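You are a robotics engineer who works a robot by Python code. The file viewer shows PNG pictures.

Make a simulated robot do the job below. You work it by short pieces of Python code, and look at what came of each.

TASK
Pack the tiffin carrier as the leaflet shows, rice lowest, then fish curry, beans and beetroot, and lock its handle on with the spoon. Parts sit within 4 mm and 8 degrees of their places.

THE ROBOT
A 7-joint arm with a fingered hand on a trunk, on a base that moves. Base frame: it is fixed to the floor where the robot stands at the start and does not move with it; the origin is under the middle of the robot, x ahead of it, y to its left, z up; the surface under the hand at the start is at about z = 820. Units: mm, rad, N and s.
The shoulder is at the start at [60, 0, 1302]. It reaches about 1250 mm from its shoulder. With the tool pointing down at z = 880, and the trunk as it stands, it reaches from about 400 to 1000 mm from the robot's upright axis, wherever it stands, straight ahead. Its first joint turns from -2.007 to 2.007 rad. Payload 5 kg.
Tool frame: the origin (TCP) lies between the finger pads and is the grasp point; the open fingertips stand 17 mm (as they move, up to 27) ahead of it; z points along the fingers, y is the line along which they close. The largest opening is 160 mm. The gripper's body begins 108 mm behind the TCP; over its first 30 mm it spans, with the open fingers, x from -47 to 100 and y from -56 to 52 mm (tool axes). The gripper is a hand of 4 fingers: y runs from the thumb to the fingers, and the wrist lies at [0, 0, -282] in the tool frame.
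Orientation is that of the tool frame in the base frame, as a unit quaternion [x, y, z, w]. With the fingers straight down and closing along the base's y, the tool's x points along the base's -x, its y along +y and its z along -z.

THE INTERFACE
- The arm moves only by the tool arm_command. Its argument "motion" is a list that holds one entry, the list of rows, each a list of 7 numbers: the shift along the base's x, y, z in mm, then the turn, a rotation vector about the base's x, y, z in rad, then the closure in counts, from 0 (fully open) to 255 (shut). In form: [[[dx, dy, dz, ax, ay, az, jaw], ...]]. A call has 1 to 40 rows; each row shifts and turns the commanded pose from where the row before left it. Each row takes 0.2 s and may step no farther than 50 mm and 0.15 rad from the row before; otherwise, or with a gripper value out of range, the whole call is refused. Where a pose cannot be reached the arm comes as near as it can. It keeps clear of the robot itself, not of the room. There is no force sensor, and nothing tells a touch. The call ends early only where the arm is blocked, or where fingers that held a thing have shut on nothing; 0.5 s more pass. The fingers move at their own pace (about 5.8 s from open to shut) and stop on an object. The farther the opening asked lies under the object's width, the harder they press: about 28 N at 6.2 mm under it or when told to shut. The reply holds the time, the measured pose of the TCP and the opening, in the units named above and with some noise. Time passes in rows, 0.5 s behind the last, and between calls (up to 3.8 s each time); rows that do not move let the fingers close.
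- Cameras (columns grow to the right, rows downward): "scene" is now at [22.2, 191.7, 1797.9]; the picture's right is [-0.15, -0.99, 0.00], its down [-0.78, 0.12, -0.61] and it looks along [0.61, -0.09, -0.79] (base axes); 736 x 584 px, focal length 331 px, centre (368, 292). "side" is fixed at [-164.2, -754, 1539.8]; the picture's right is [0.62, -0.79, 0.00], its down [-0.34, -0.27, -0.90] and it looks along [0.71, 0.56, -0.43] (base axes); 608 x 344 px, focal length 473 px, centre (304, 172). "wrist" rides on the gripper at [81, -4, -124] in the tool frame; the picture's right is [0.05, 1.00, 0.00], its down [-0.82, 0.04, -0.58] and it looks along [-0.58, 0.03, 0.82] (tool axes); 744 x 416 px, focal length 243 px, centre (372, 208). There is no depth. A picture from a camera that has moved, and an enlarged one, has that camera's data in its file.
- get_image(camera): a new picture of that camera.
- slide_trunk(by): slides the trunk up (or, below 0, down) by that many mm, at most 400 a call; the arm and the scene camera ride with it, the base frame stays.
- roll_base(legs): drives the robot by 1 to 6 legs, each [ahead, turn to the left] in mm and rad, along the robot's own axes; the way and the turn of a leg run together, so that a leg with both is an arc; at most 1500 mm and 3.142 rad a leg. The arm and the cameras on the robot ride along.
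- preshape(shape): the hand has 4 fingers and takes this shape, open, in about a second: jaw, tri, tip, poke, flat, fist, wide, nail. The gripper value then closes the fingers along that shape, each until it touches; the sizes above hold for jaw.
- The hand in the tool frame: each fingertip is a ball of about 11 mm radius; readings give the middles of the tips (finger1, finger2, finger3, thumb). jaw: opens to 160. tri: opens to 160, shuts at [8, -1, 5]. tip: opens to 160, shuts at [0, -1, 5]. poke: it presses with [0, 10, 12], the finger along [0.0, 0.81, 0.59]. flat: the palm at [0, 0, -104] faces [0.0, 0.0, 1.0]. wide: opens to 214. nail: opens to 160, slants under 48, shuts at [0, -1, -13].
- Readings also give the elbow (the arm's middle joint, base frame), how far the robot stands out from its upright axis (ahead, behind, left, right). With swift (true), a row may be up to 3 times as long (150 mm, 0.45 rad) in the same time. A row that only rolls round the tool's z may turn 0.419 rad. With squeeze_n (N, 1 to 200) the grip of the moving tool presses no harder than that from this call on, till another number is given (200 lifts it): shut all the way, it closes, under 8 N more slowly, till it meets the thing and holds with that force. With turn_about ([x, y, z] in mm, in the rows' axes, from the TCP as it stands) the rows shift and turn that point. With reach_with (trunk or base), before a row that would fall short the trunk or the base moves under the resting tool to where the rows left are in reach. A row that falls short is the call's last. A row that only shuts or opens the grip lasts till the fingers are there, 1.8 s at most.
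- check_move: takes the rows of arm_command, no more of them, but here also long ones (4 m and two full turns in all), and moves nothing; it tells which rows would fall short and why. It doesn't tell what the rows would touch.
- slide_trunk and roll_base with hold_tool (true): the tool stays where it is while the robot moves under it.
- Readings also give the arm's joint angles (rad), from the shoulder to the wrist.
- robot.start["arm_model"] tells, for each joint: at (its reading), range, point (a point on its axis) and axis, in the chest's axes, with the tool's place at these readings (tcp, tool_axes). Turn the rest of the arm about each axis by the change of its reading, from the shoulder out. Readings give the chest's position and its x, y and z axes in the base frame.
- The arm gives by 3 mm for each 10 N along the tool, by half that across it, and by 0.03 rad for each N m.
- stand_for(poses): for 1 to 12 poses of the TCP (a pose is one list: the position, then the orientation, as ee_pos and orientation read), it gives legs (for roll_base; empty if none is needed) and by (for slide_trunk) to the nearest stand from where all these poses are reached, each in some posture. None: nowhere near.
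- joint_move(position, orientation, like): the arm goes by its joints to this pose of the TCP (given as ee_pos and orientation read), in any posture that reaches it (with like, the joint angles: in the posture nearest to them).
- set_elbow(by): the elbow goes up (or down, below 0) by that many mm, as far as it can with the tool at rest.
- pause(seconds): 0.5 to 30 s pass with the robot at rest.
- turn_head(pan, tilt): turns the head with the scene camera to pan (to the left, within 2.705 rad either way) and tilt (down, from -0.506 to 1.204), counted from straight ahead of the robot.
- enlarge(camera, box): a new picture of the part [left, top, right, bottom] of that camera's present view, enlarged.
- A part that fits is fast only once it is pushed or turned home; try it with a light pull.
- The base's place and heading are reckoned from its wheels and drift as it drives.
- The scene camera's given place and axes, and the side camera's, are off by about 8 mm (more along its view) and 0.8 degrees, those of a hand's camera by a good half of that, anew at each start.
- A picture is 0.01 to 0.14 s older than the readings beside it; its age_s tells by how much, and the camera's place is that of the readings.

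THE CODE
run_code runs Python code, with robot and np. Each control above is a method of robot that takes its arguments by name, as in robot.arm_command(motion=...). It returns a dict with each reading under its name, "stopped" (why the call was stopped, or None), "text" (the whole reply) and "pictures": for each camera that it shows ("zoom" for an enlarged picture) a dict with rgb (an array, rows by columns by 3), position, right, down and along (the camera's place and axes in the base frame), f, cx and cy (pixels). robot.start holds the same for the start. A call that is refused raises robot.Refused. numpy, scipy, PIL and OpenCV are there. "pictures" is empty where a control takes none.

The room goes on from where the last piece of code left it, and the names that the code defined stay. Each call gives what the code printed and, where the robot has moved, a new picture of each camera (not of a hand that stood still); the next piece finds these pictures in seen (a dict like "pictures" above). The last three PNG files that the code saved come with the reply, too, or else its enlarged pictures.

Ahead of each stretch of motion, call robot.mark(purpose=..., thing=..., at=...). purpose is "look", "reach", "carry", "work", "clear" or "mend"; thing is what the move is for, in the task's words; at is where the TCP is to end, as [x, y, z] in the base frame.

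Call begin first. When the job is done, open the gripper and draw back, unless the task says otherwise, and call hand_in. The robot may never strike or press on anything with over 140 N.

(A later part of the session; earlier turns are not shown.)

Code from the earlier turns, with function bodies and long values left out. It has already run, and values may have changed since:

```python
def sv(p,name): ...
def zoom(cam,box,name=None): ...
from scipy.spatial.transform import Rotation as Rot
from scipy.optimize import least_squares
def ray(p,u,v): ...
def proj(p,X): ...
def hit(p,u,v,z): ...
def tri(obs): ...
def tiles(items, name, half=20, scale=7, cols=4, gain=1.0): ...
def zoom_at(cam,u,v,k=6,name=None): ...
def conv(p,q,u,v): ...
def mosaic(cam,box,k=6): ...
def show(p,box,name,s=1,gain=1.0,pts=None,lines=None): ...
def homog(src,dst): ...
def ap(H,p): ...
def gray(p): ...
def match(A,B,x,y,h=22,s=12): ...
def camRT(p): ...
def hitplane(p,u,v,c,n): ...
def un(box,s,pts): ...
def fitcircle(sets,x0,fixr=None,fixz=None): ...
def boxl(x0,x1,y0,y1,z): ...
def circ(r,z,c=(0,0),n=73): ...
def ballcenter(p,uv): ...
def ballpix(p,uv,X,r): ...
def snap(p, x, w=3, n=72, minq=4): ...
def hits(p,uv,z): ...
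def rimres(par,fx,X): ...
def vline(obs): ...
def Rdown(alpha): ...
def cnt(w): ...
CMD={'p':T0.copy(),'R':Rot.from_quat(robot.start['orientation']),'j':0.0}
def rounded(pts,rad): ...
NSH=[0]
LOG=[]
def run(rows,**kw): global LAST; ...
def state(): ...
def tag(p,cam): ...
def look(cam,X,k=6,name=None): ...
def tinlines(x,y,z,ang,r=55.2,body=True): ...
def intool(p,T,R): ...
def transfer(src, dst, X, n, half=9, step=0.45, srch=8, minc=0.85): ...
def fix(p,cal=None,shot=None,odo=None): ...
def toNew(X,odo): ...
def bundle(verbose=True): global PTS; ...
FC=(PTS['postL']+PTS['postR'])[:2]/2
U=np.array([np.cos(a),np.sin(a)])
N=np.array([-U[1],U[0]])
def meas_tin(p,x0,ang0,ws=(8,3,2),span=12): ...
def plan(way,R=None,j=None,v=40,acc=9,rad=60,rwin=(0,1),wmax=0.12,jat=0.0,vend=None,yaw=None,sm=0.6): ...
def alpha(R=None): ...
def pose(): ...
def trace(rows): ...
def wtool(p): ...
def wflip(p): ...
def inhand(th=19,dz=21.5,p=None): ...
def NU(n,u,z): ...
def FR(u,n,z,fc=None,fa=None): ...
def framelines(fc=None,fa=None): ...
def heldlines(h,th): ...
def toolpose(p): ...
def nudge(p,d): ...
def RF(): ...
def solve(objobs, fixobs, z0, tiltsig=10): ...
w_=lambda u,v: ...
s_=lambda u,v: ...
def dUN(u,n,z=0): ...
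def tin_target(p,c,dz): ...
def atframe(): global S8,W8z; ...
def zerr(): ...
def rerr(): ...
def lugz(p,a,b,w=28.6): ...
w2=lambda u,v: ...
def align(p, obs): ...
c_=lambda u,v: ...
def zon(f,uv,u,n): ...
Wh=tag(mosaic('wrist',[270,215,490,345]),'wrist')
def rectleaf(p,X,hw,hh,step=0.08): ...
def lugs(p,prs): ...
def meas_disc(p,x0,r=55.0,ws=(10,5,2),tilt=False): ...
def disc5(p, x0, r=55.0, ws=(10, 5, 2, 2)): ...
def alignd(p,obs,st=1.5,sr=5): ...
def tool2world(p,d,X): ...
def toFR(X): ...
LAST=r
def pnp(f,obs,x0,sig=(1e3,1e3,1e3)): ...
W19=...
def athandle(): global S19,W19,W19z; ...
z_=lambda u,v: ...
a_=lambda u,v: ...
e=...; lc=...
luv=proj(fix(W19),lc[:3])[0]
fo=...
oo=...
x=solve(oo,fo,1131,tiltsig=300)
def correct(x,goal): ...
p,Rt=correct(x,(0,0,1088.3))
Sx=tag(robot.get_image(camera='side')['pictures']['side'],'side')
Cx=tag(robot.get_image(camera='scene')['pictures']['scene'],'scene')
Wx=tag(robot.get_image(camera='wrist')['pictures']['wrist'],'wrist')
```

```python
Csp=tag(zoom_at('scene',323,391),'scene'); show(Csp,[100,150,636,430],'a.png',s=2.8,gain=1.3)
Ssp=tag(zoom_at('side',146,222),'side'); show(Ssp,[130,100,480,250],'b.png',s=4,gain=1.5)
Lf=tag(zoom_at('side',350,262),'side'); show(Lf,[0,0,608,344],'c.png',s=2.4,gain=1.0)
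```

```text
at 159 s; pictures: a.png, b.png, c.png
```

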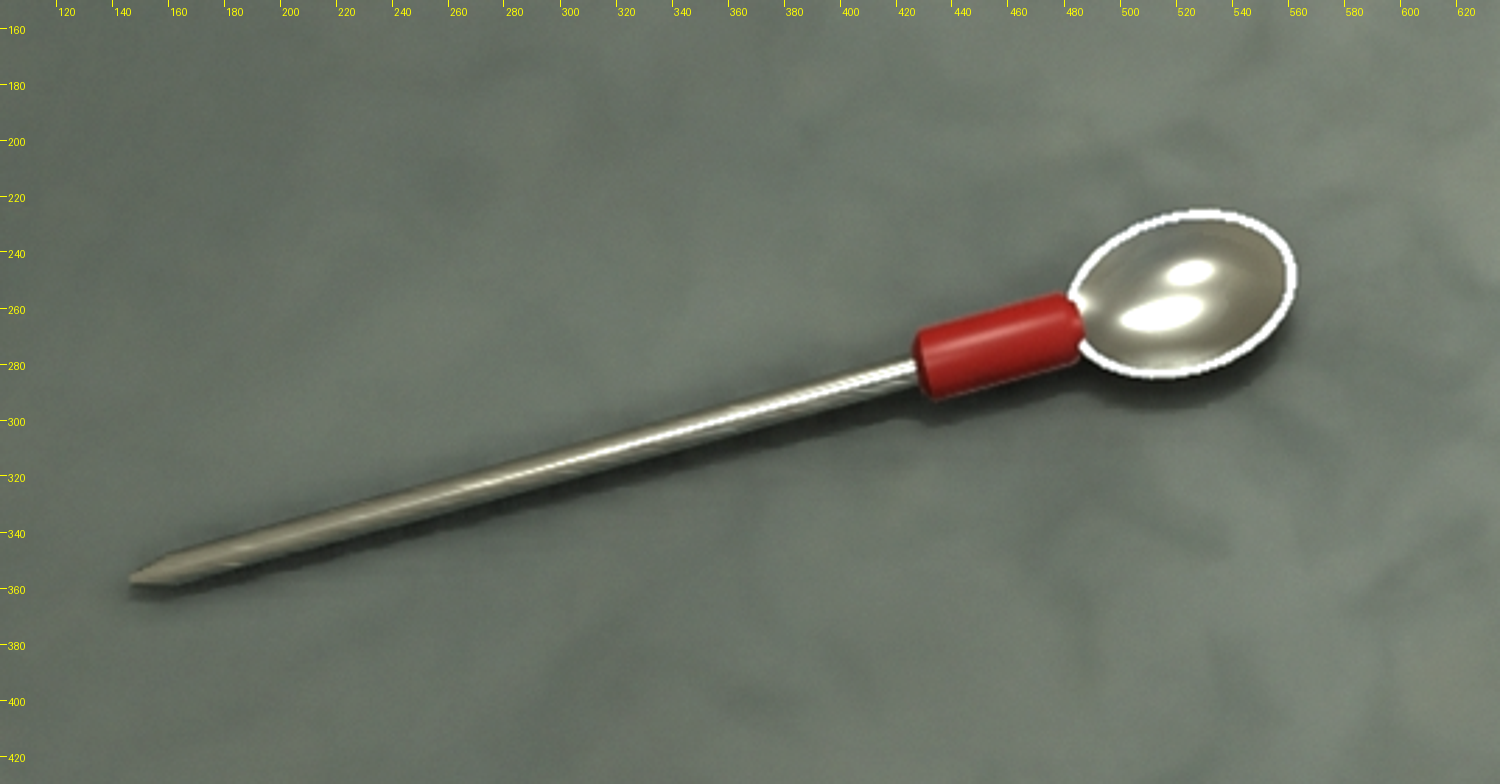

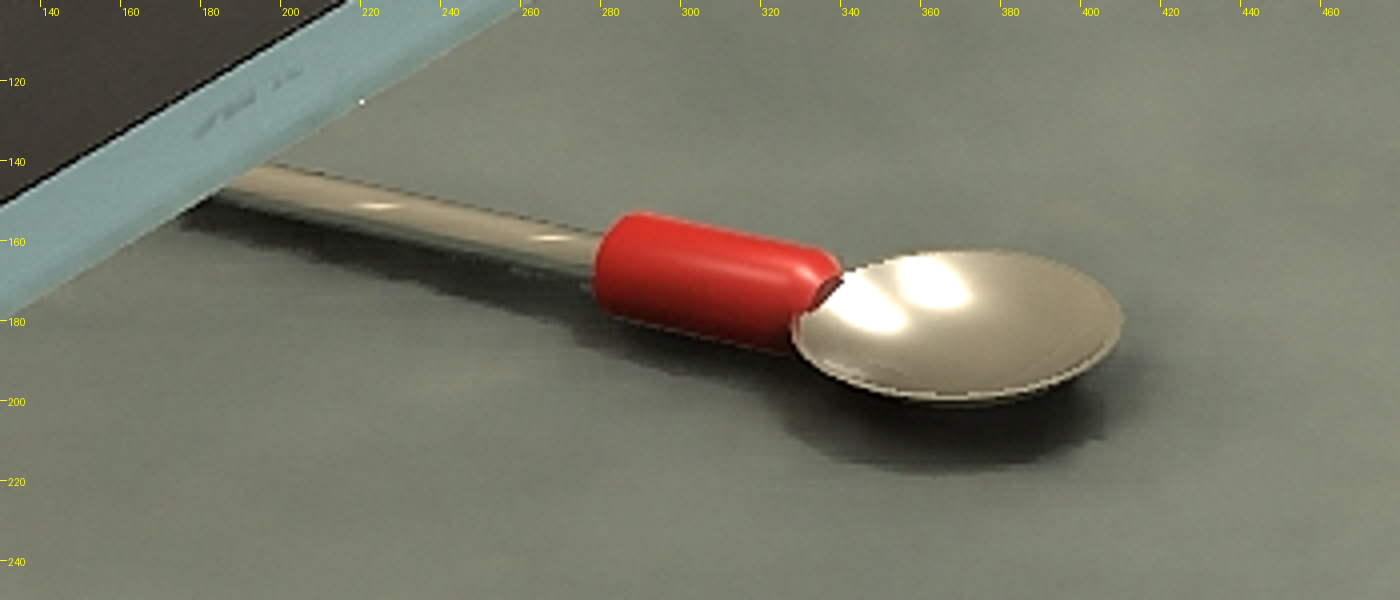

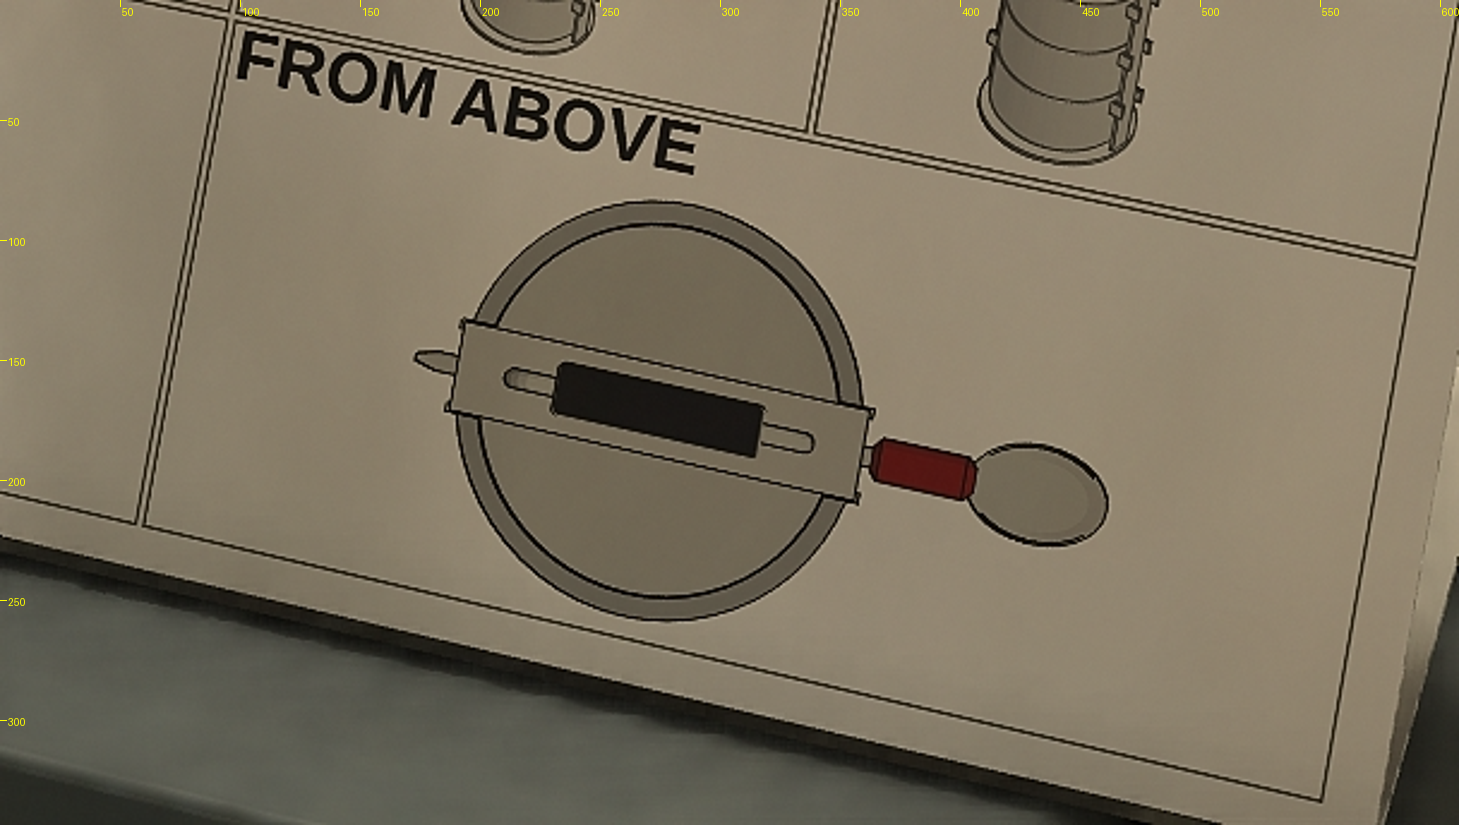

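```python
c_=lambda u,v: un([100,150],2.8,[(u,v)])[0]; d_=lambda u,v: un([130,100],4,[(u,v)])[0]
fc,fs=fix(Csp),fix(Ssp)
for nm,a,b in [('front',(920,368),(607,260)),('mid',(1000,346),(718,282)),('back',(1078,323),(828,302)),('bowl',(1183,294),(957,325))]:
    X,r=tri([(fc,*c_(*a)),(fs,*d_(*b))]); print(nm,X.round(1),r, 'N,U',X[:2]@N,X[:2]@U)
for z in (822,824,826): print(z,hit(fc,*c_(130,579),z).round(1), hit(fc,*c_(1000,346),z+4).round(1))
X,r=tri([(fc,*c_(130,579)),(fix(Wh),843/1.1,692/1.1)]); print('tip',X.round(1),r)
X,r=tri([(fc,*c_(1000,346)),(fix(Wh),1238/1.1,280/1.1)]); print('mid',X.round(1),r)
for nm in ['Wh','Ws','Wsp','W10c']:
    p=fix(globals()[nm]); print(nm,p['position'].round(),np.asarray(p['rgb']).shape,p['f'],proj(p,X).round())
```

```text
front [454.7 310.5 827.2] [0.6, 0.6] N,U 528.9812366289016 -152.5425022219689
mid [459.7 296.3 827. ] [0.2, 0.2] N,U 529.3846653498687 -137.50886266162027
back [464.9 282.4 827. ] [0.1, 0.1] N,U 529.9511210731405 -122.73757070864042
bowl [470.  263.7 828.9] [0.2, 0.2] N,U 528.9787649272079 -103.35927896652535
822 [413.7 447.  822. ] [460.4 296.3 826. ]
824 [413.  446.5 824. ] [459.6 296.1 828. ]
826 [412.4 446.  826. ] [458.9 295.9 830. ]
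tip [413.4 446.6 822.5] [0.2, 0.2]
mid [460.1 296.4 826.8] [0.2, 0.2]
Wh [ 679.  200. 1032.] (780, 1320, 3) 1458.0 [[1126.  254.]]
Ws [ 745.  470. 1049.] (570, 684, 3) 1458.0 [[325. 394.]]
Wsp [ 615.  359. 1052.] (1020, 720, 3) 1458.0 [[502.  86.]]
W10c [1003.  -63. 1246.] (660, 960, 3) 1458.0 [[812. 404.]]
at 159 s; pictures: none, as the robot has not moved
```

```python
SC=np.array([459.8,296.3,827.0]); ST=np.array([413.4,446.6,822.5]); SA=np.degrees(np.arctan2(*(SC-ST)[[1,0]])); print(SA)
am=robot.start['arm_model']; print(am)
print([ (k) for k in LAST.keys()])
for c,r in LOG[-14:]:
    print(np.round(r['ee_pos']), round(alpha(c['R'])), r.get('joint angles',r.get('joint_angles')), r['elbow'], round(np.array(r['elbow'][:2])@U))
```

```text
-72.84371107504779
{'at': [0.36268, 0.50388, 0.39113, 2.02144, -0.2981, 0.67178, -1.35123], 'range': [[-1.95477, 1.95477], [-0.31416, 2.70526], [-2.56563, 2.56563], [0.03491, 2.56563], [-2.86234, 2.86234], [-2.00713, 2.00713], [-3.00197, 3.00197]], 'point': [[59.0, -0.6, -99.9], [58.9, -0.6, 0.1], [126.4, -26.4, 131.3], [322.4, -83.4, 418.2], [446.2, -68.5, 328.5], [636.5, -25.4, 83.2], [636.4, -25.3, 13.2]], 'axis': [[0.0009, 0.0005, -1.0], [0.3547, 0.935, 0.0008], [0.4507, -0.1717, 0.876], [0.0156, 0.9827, 0.1846], [0.6071, 0.1374, -0.7826], [-0.2184, 0.9759, 0.0019], [-0.0004, 0.0019, -1.0]], 'slides': [False, False, False, False, False, False, False], 'tcp': [636.4, -24.9, -198.5], 'tool_axes': [[-1.0, -0.0006, 0.0003], [-0.0006, 1.0, 0.0019], [-0.0004, 0.0019, -1.0]]}
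['stopped', 'text', 'clock', 'ee_pos', 'orientation', 'gripper_width', 'shape', 'fingertips', 'joint angles', 'elbow', "joints allow a turn about the tool's z of", 'trunk travel left (down, up)', 'robot x, y, heading', 'stands out', 'chest position', 'chest axes', 'head pan, tilt', 'pictures']
[ 950.   -6. 1005.] -52 [-0.105, 1.002, -0.553, 1.391, 0.588, 0.916, 2.075] [583.7, 128.3, 1539.5] 61
[ 950.   -6. 1005.] -52 [-0.103, 1.002, -0.55, 1.393, 0.592, 0.913, 2.073] [585.0, 125.4, 1539.0] 64
[ 910.    6. 1128.] -52 [-0.192, 0.803, -0.635, 1.506, 0.531, 1.005, 2.093] [521.9, 140.1, 1620.1] 30
[764. 338. 889.] -62 [-0.634, 1.018, -0.475, 1.705, 0.752, 0.611, 2.555] [475.2, 336.6, 1529.8] -171
[770. 333. 853.] -62 [-0.6, 1.075, -0.445, 1.677, 0.775, 0.576, 2.529] [493.7, 335.7, 1507.8] -164
[768. 332. 880.] -62 [-0.616, 1.033, -0.468, 1.698, 0.759, 0.6, 2.539] [485.2, 334.7, 1523.8] -166
[ 951.   -5. 1130.] -62 [-0.157, 0.902, -0.661, 1.323, 0.538, 1.131, 2.281] [555.5, 135.4, 1585.8] 45
[ 950.   -6. 1057.] -62 [-0.148, 0.969, -0.637, 1.37, 0.604, 1.019, 2.234] [570.2, 141.7, 1557.7] 44
[ 950.   -5. 1056.] -62 [-0.148, 0.97, -0.637, 1.37, 0.604, 1.016, 2.234] [571.7, 145.8, 1556.3] 40
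[ 909.    5. 1121.] -64 [-0.22, 0.822, -0.679, 1.513, 0.574, 1.009, 2.26] [524.0, 148.7, 1617.8] 23
[586. 433. 929.] -76 [-1.063, 0.911, -0.614, 1.974, 0.967, 0.585, 2.861] [309.9, 409.7, 1582.0] -292
[585. 434. 895.] -76 [-1.03, 0.958, -0.565, 1.958, 1.009, 0.543, 2.826] [326.2, 415.8, 1557.4] -293
[ 950.   -7. 1170.] -72 [-0.248, 0.899, -0.845, 1.346, 0.681, 1.192, 2.363] [539.8, 165.0, 1589.9] 12
[ 947.   -7. 1130.] -71 [-0.246, 0.918, -0.815, 1.401, 0.712, 1.098, 2.325] [546.0, 168.0, 1582.6] 11
at 159 s; pictures: none, as the robot has not moved
```

```python
def FK(q,r=None):
    r=r or LAST
    Rm=np.eye(3); t=np.zeros(3); pts=[]
    for i in range(7):
        a=np.array(am['axis'][i]); a=a/np.linalg.norm(a); p=np.array(am['point'][i])
        pts.append(Rm@p+t)
        G=Rot.from_rotvec(a*(q[i]-am['at'][i])).as_matrix()
        t=Rm@(p-G@p)+t; Rm=Rm@G
    C=np.array(r['chest axes']).T; c=np.array(r['chest position'])
    return C@(Rm@np.array(am['tcp'])+t)+c, C@Rm@np.array(am['tool_axes']).T, np.array(pts)@C.T+c
p_,R_,pts=FK(LAST['joint angles']); print(p_.round(1),Rot.from_matrix(R_).as_quat().round(3),pts.round())
rng=np.array(am['range'])
def IK(p,R,q3,q0):
    def f(q):
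        a,B,_=FK(q); return np.r_[(a-p)/100,(Rot.from_matrix(B)*R.inv()).as_rotvec(),q[2]-q3]
    s=least_squares(f,q0); return s.x,s.cost
for z in (830,950):
  q=np.array([-1.03, 0.958, -0.565, 1.958, 1.009, 0.543, 2.826])
  for q3 in np.arange(-0.9,0.1,0.1):
    q,c=IK(np.r_[SC[:2],z],Rdown(SA),q3,q); e=FK(q)[2][3]
    print(z,q.round(2),round(c,5),e.round(),'U',round(e[:2]@U))
```

```text
[ 945.1   -7.4 1130.7] [ 0.813 -0.583  0.011 -0.009] [[ 156.   20. 1203.]
 [ 156.   20. 1303.]
 [ 263.   70. 1394.]
 [ 544.  167. 1583.]
 [ 687.  123. 1548.]
 [ 937.   -8. 1412.]
 [ 939.   -8. 1342.]]
830 [-1.42  1.32 -0.9   2.35  1.88  0.92  2.09] 0.0 [ 169.  511. 1400.] U -433
830 [-1.33  1.22 -0.8   2.35  1.87  0.78  2.03] 0.0 [ 212.  496. 1448.] U -405
830 [-1.23  1.13 -0.7   2.35  1.87  0.66  1.98] 0.0 [ 253.  477. 1484.] U -374
830 [-1.13  1.07 -0.6   2.35  1.88  0.55  1.91] 0.0 [ 290.  455. 1512.] U -341
830 [-1.03  1.02 -0.5   2.35  1.91  0.45  1.84] 0.0 [ 325.  431. 1533.] U -308
830 [-0.94  0.98 -0.4   2.35  1.96  0.36  1.75] 0.0 [ 357.  407. 1549.] U -274
830 [-0.84  0.95 -0.3   2.35  2.05  0.27  1.63] 0.0 [ 387.  382. 1561.] U -241
830 [-0.74  0.93 -0.2   2.35  2.21  0.2   1.43] 0.0 [ 415.  356. 1569.] U -208
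830 [-0.64  0.92 -0.1   2.35  2.54  0.14  1.07] 0.0 [ 442.  330. 1573.] U -175
830 [-0.55  0.91 -0.    2.35  3.14  0.11  0.44] 0.0 [ 467.  303. 1574.] U -141
950 [-1.35  0.9  -0.9   2.43  1.5   0.66  2.23] 0.0 [ 202.  425. 1594.] U -340
950 [-1.26  0.82 -0.8   2.43  1.46  0.56  2.25] 0.0 [ 231.  400. 1620.] U -308
950 [-1.18  0.77 -0.7   2.43  1.41  0.47  2.27] 0.0 [ 257.  376. 1640.] U -277
950 [-1.09  0.72 -0.6   2.43  1.36  0.39  2.3 ] 0.0 [ 280.  354. 1654.] U -249
950 [-1.    0.69 -0.5   2.43  1.29  0.32  2.35] 0.0 [ 302.  333. 1665.] U -222
950 [-0.91  0.66 -0.4   2.43  1.21  0.26  2.43] 0.0 [ 322.  313. 1673.] U -196
950 [-0.82  0.64 -0.3   2.43  1.08  0.2   2.54] 0.0 [ 342.  293. 1679.] U -171
950 [-0.73  0.62 -0.2   2.43  0.87  0.15  2.73] 0.0 [ 360.  274. 1683.] U -148
950 [-0.64  0.62 -0.1   2.43  0.53  0.11  3.06] 0.0 [ 377.  255. 1685.] U -124
950 [-0.55  0.61 -0.    2.43 -0.    0.1   3.58] 0.0 [ 394.  237. 1686.] U -101
at 159 s; pictures: none, as the robot has not moved
```

```python
Sa=tag(zoom('side',[288,80,390,137]),'side'); show(Sa,[150,50,470,310],'a.png',s=4.5,gain=2)
end=NU(856,285,1185)
robot.mark(purpose='clear',thing='handle',at=[float(v) for v in end])
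p0=CMD['p'].copy(); j=cnt(34)
rows=[[0,0,0,0,0,0,j]]+plan([p0+[0,0,45],end],R=Rdown(SA),j=j,v=30,acc=8,rad=25,rwin=(0.3,1))
trace(rows); print(robot.check_move(motion=[rows])['text'])
r=run(rows)
Sb=tag(zoom('side',[288,88,390,145]),'side'); show(Sb,[150,50,470,310],'b.png',s=4.5,gain=2)
```

```text
N 897 U 303 z 1129 a -71 j 201 | N 897 U 303 z 1133 a -71 j 201 | N 897 U 303 z 1144 a -71 j 201 | N 895 U 302 z 1160 a -71 j 201 | N 883 U 297 z 1177 a -72 j 201 | N 869 U 291 z 1182 a -72 j 201 | N 860 U 287 z 1184 a -73 j 201 | N 856 U 285 z 1185 a -73 j 201 | 
every row is in reach
fingertips at the last pose, as now bent (base frame): [[897.0, -35.0, 1180.0], [888.0, -7.0, 1179.0], [879.0, 22.0, 1179.0], [921.0, 3.0, 1182.0]]
t 161.9 pos [901.9, -2.4, 1184.7] err [-0.3  0.3 -0.3] rot err mrad [-1.2 -1.6 -4. ] w 34.2
 tips [[30.4, 27.5, 6.4], [0.5, 27.0, 5.3], [-30.4, 25.9, 5.4], [0.3, -29.1, 4.2]] q [-0.314, 0.808, -0.867, 1.497, 0.651, 1.141, 2.36] elbow [507.7, 175.9, 1626.3] chest [97.5, 9.3, 1302.5]
at 162 s; pictures: scene, wrist, side, a.png, b.png
```

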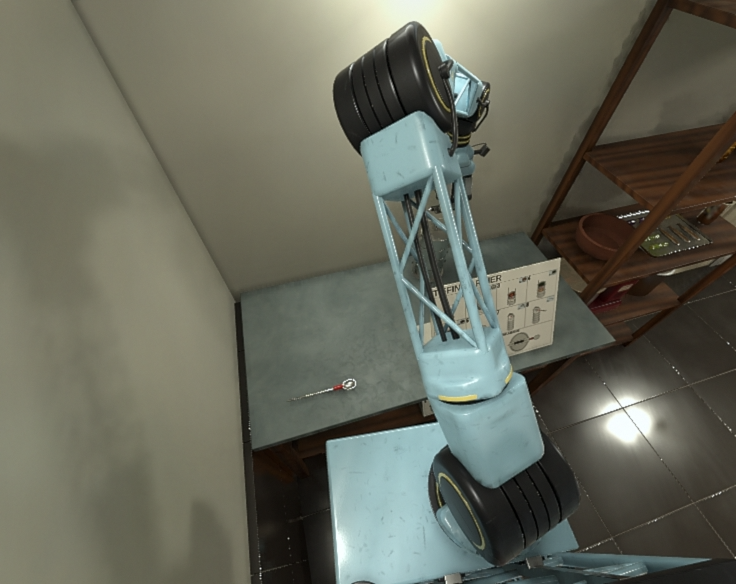

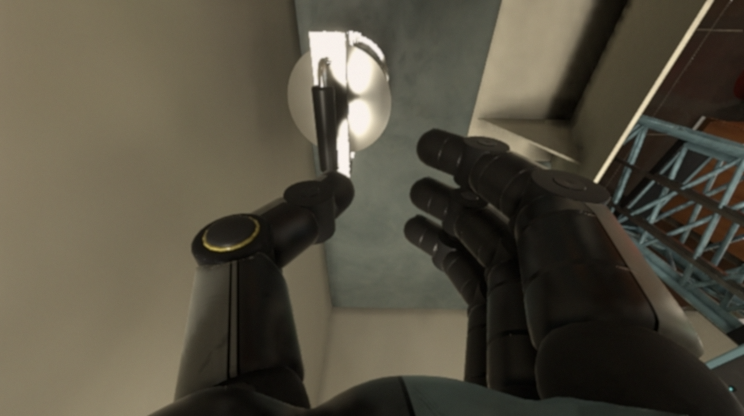

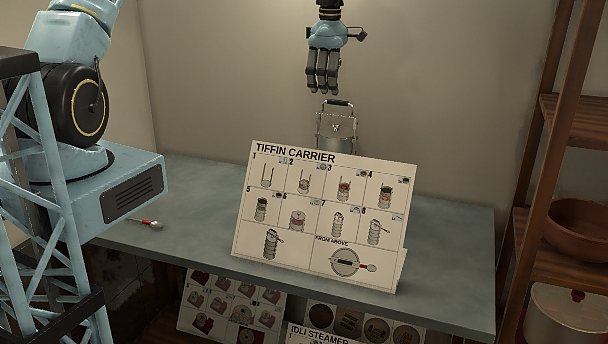

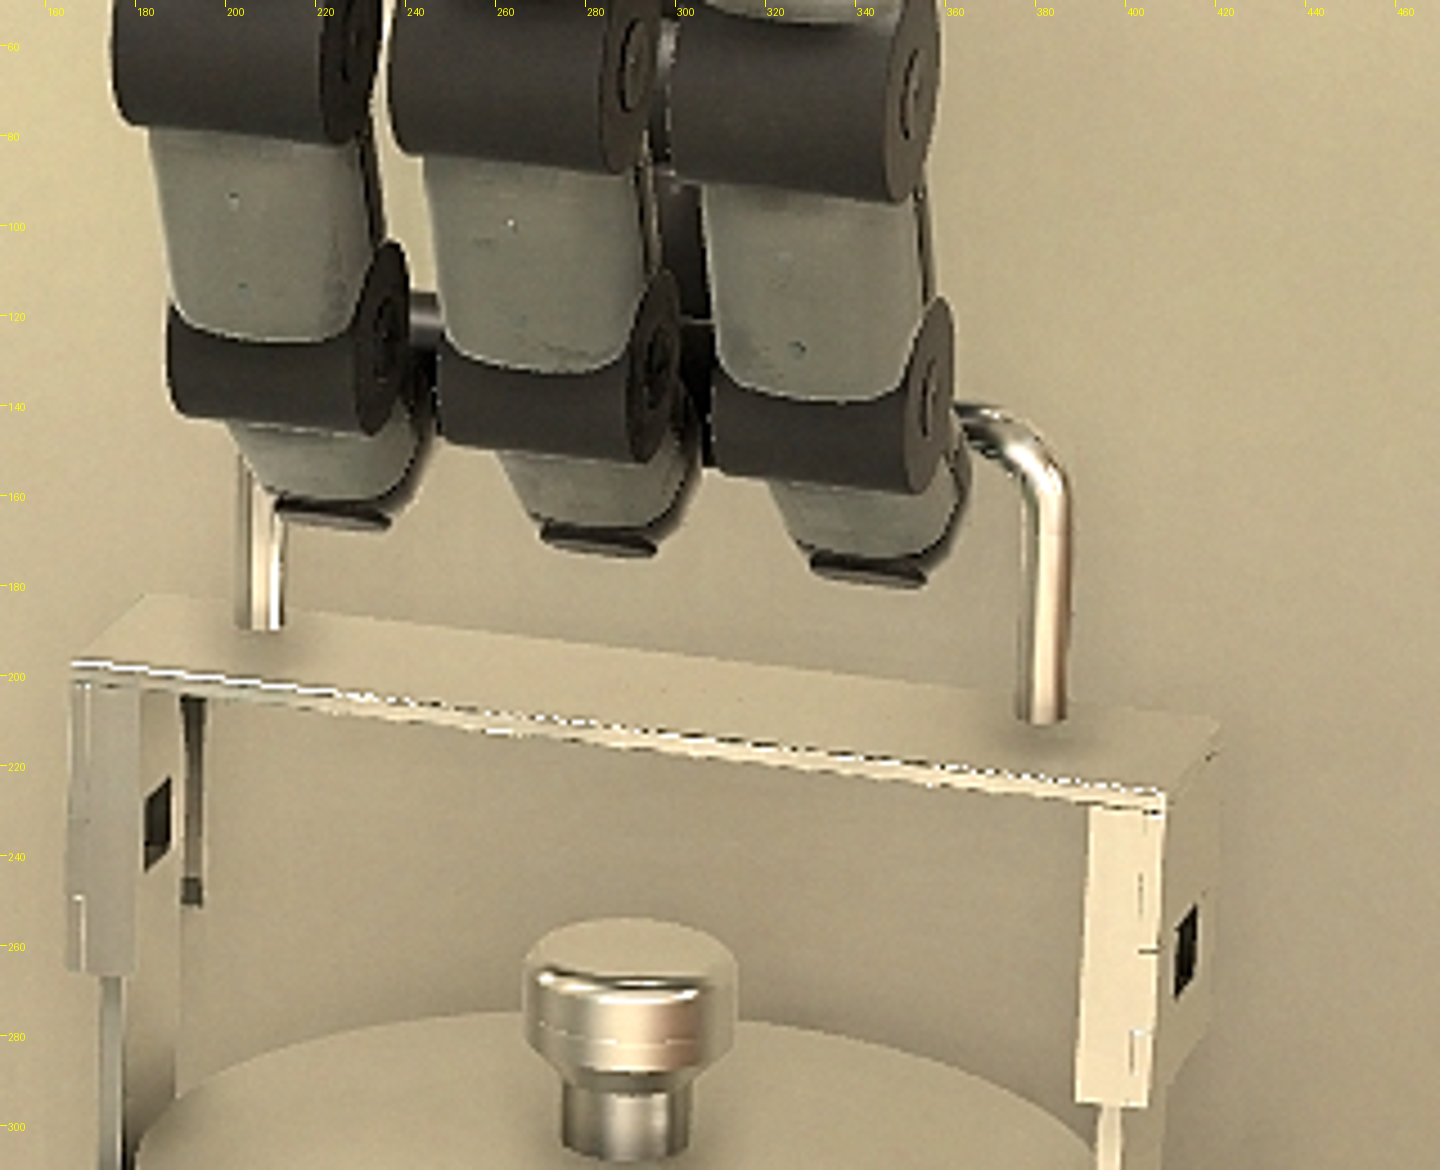

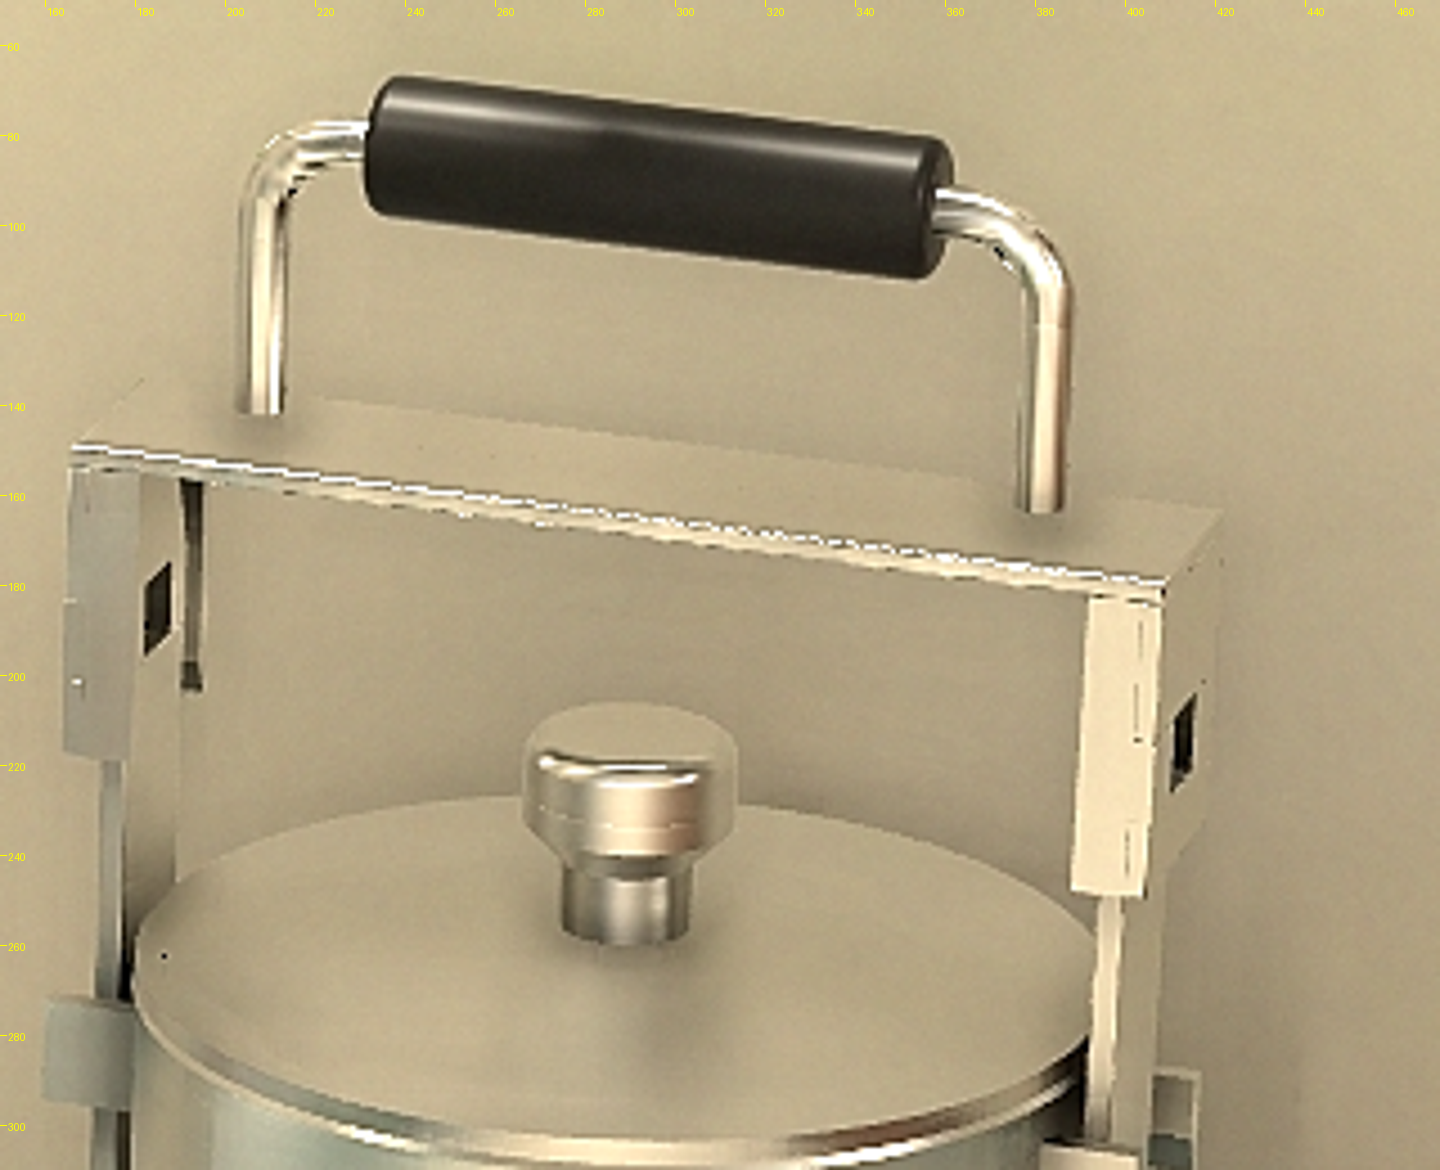

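```python
Wh2=mosaic('wrist',[280,20,400,190]); 
def simmin(q,p1,R1,n=40,W=np.ones(7)):
    q=np.array(q,float); p0,B0,_=FK(q); R0=Rot.from_matrix(B0); rv=(R1*R0.inv()).as_rotvec()
    for a in np.linspace(0,1,n+1)[1:]:
        pt=p0+(p1-p0)*a; Rt=Rot.from_rotvec(rv*a)*R0
        for it in range(2):
            p,B,_=FK(q); e=np.r_[(pt-p)/1000,(Rt*Rot.from_matrix(B).inv()).as_rotvec()]
            J=np.zeros((6,7))
            for i in range(7):
                d=q.copy(); d[i]+=1e-5; p2,B2,_=FK(d); J[:,i]=np.r_[(p2-p)/1000,Rot.from_matrix(B2@B.T).as_rotvec()]/1e-5
            q+=W*(np.linalg.pinv(J*W)@e)
    return q
L_=[(c,r) for c,r in LOG[-15:]]
for i in range(len(L_)-1):
    if np.linalg.norm(L_[i][0]['p']-L_[i+1][0]['p'])>30:
        q=simmin(L_[i][1]['joint angles'],L_[i+1][0]['p'],L_[i+1][0]['R'],n=15); print(L_[i][1]['joint angles'][2],'->',round(q[2],3),'real',L_[i+1][1]['joint angles'][2])
q=simmin(LAST['joint angles'],np.r_[SC[:2],900],Rdown(SA)); e=FK(q)[2][3]; print(q.round(2),e.round(),e[:2]@U)
q=simmin(q,np.r_[SC[:2],825],Rdown(SA)); e=FK(q)[2][3]; print(q.round(2),e.round(),e[:2]@U)
```

```text
-0.55 -> -0.622 real -0.635
-0.635 -> -0.492 real -0.475
-0.475 -> -0.447 real -0.445
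-0.468 -> -0.659 real -0.661
-0.661 -> -0.622 real -0.637
-0.637 -> -0.683 real -0.679
-0.679 -> -0.528 real -0.614
-0.614 -> -0.566 real -0.565
-0.565 -> -0.82 real -0.845
-0.845 -> -0.818 real -0.815
-0.815 -> -0.871 real -0.867
[-0.68  0.75 -0.14  2.4   1.59  0.1   2.02] [ 399.  298. 1641.] -158.64605129697762
[-0.88  0.97 -0.34  2.34  2.03  0.31  1.67] [ 376.  395. 1551.] -257.04715650127906
at 162 s; pictures: 403_zoom.png, 404_zoom.png, 405_zoom.png
```

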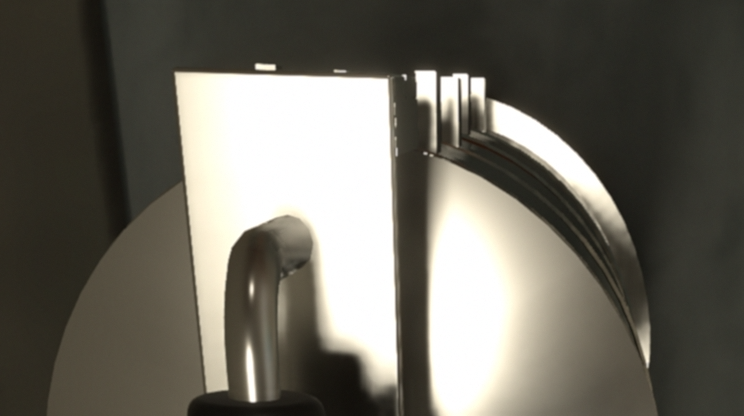

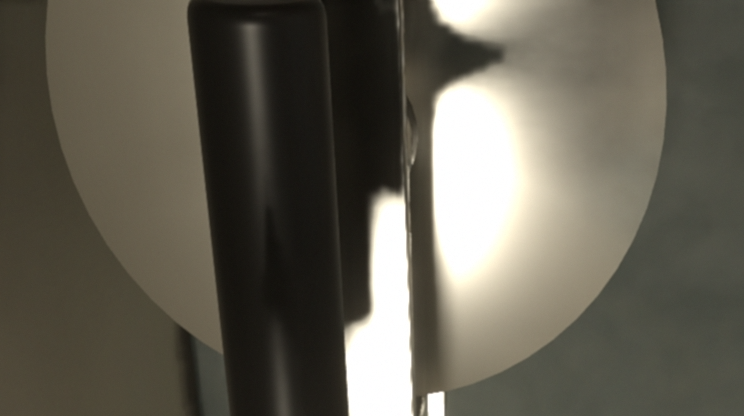

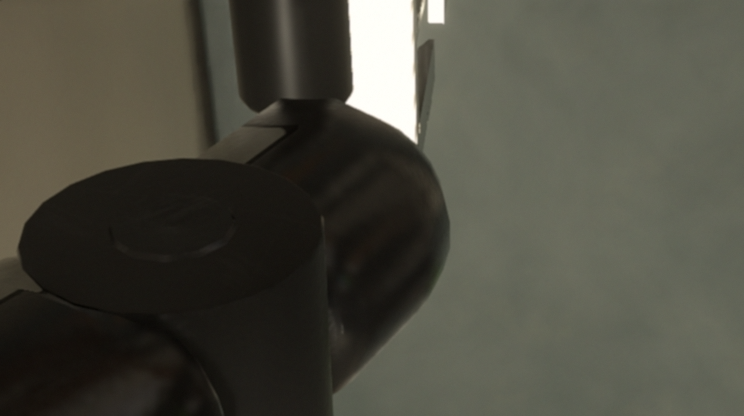

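```python
hov=np.r_[SC[:2],862.]
robot.mark(purpose='reach',thing='spoon',at=[float(SC[0]),float(SC[1]),820.0])
r=robot.preshape(shape='nail'); LAST=r; NSH[0]+=1; CMD['j']=0.0
print(r['fingertips'],r['ee_pos'])
rows=plan([NU(745,20,1165),np.r_[SC[:2],950],hov],R=Rdown(SA),j=cnt(25),v=36,acc=9,vend=6,rad=110)
trace(rows); ck=robot.check_move(motion=[rows])['text']; print(len(rows),ck)
if ck.startswith('every row is in reach'):
    r=run(rows)
```

```text
[[29.8, 115.4, -7.7], [0.0, 88.8, 7.8], [-29.8, 121.3, -12.0], [-0.5, -90.5, 5.1]] [902.0, -2.3, 1184.8]
N 854 U 279 z 1185 a -73 j 215 | N 848 U 265 z 1184 a -73 j 215 | N 838 U 243 z 1182 a -73 j 215 | N 826 U 212 z 1180 a -73 j 215 | N 812 U 180 z 1177 a -73 j 215 | N 798 U 147 z 1175 a -73 j 215 | N 784 U 114 z 1172 a -73 j 215 | N 769 U 82 z 1167 a -73 j 215 | N 751 U 52 z 1158 a -73 j 215 | N 732 U 24 z 1145 a -73 j 215 | N 711 U 0 z 1129 a -73 j 215 | N 689 U -20 z 1109 a -73 j 215 | N 667 U -37 z 1087 a -73 j 215 | N 644 U -54 z 1065 a -73 j 215 | N 622 U -70 z 1042 a -73 j 215 | N 599 U -86 z 1020 a -73 j 215 | N 578 U -102 z 996 a -73 j 215 | N 559 U -116 z 969 a -73 j 215 | N 544 U -127 z 940 a -73 j 215 | N 536 U -133 z 914 a -73 j 215 | N 532 U -136 z 892 a -73 j 215 | N 530 U -137 z 876 a -73 j 215 | N 530 U -137 z 866 a -73 j 215 | N 529 U -137 z 862 a -73 j 215 | 
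24 every row is in reach
fingertips at the last pose, as now bent (base frame): [[358.0, 234.0, 870.0], [375.0, 270.0, 855.0], [335.0, 289.0, 875.0], [546.0, 323.0, 857.0]]
t 168.1 pos [459.6, 296.6, 861.4] err [-0.2  0.3 -0.6] rot err mrad [ 0.  -0.  -2.8] w 24.2
 tips [[29.9, 118.3, -9.0], [0.4, 22.5, -11.6], [-30.2, 125.0, -15.7], [0.4, -24.6, -14.5]] q [-0.867, 0.871, -0.335, 2.381, 1.876, 0.265, 1.796] elbow [371.3, 369.5, 1593.8] chest [98.3, 9.2, 1301.8]
at 168 s; pictures: scene, wrist, side
```

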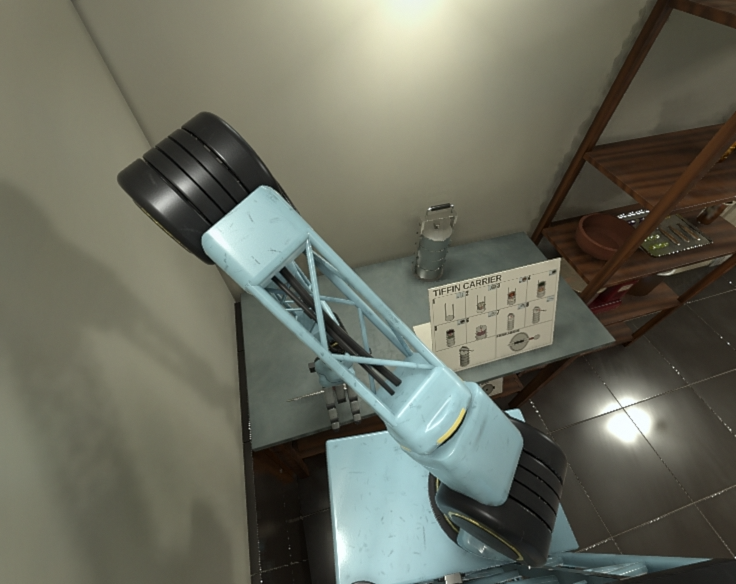

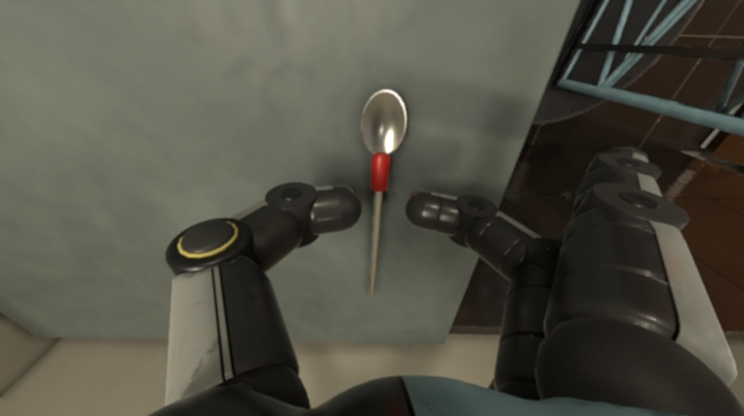

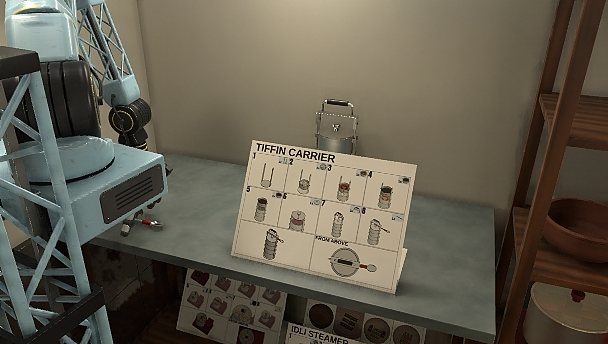

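```python
W20=mosaic('wrist',[300,80,470,305]); 
T=[SC,ST]
show(W20,[0,0,1020,1350],'a.png',s=1,gain=1.3,pts=proj(fix(W20),np.array(T)))
S20=tag(zoom_at('side',146,215),'side'); show(S20,[100,50,480,320],'b.png',s=3.6,gain=2)
C20=tag(zoom_at('scene',436,242),'scene'); show(C20,[200,30,540,560],'c.png',s=2.4,gain=1.5)
```

```text
Traceback (most recent call last):
  File "code87", line 3, in <module>
    show(W20,[0,0,1020,1350],'a.png',s=1,gain=1.3,pts=proj(fix(W20),np.array(T)))
                                                           ~~~^^^^^
  File "code30", line 12, in fix
    if p['cam']=='side' or int(p['shot'][5:])<2:
                               ~^^^^^^^^
KeyError: 'shot'
at 168 s; pictures: 415_zoom.png, 416_zoom.png, 417_zoom.png
```

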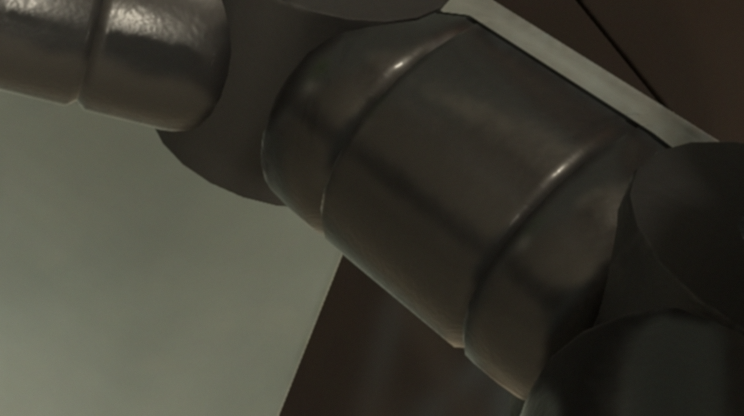

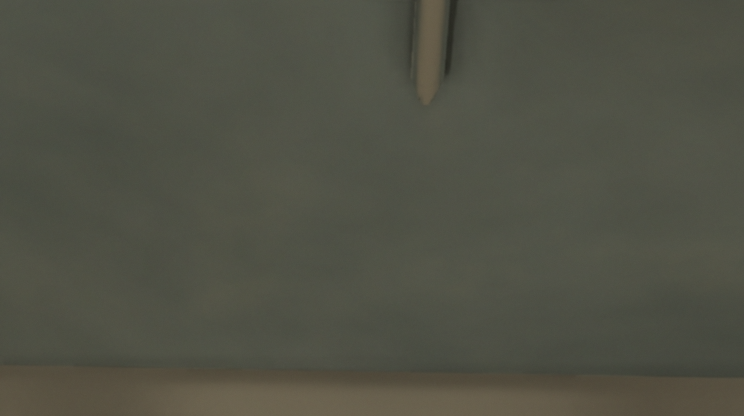

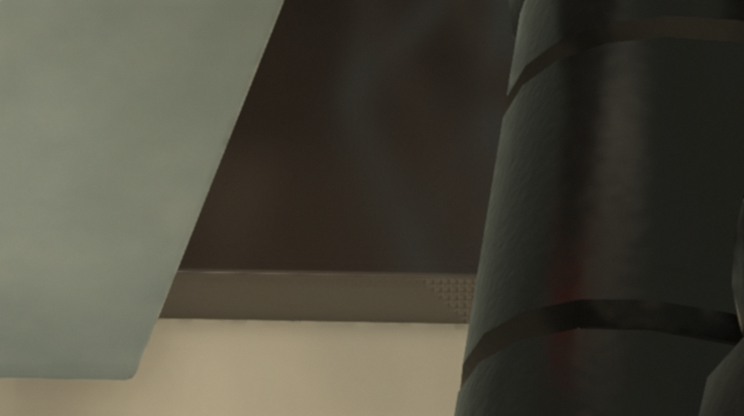

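```python
W20=tag(W20,'wrist')
show(W20,[0,0,1020,1350],'a.png',s=1,gain=1.3,pts=proj(fix(W20),np.array(T)))
S20=tag(zoom_at('side',146,215),'side'); show(S20,[100,50,480,320],'b.png',s=3.6,gain=2)
C20=tag(zoom_at('scene',436,242),'scene'); show(C20,[200,30,540,560],'c.png',s=2.4,gain=1.5)
```

```text
at 168 s; pictures: a.png, b.png, c.png
```

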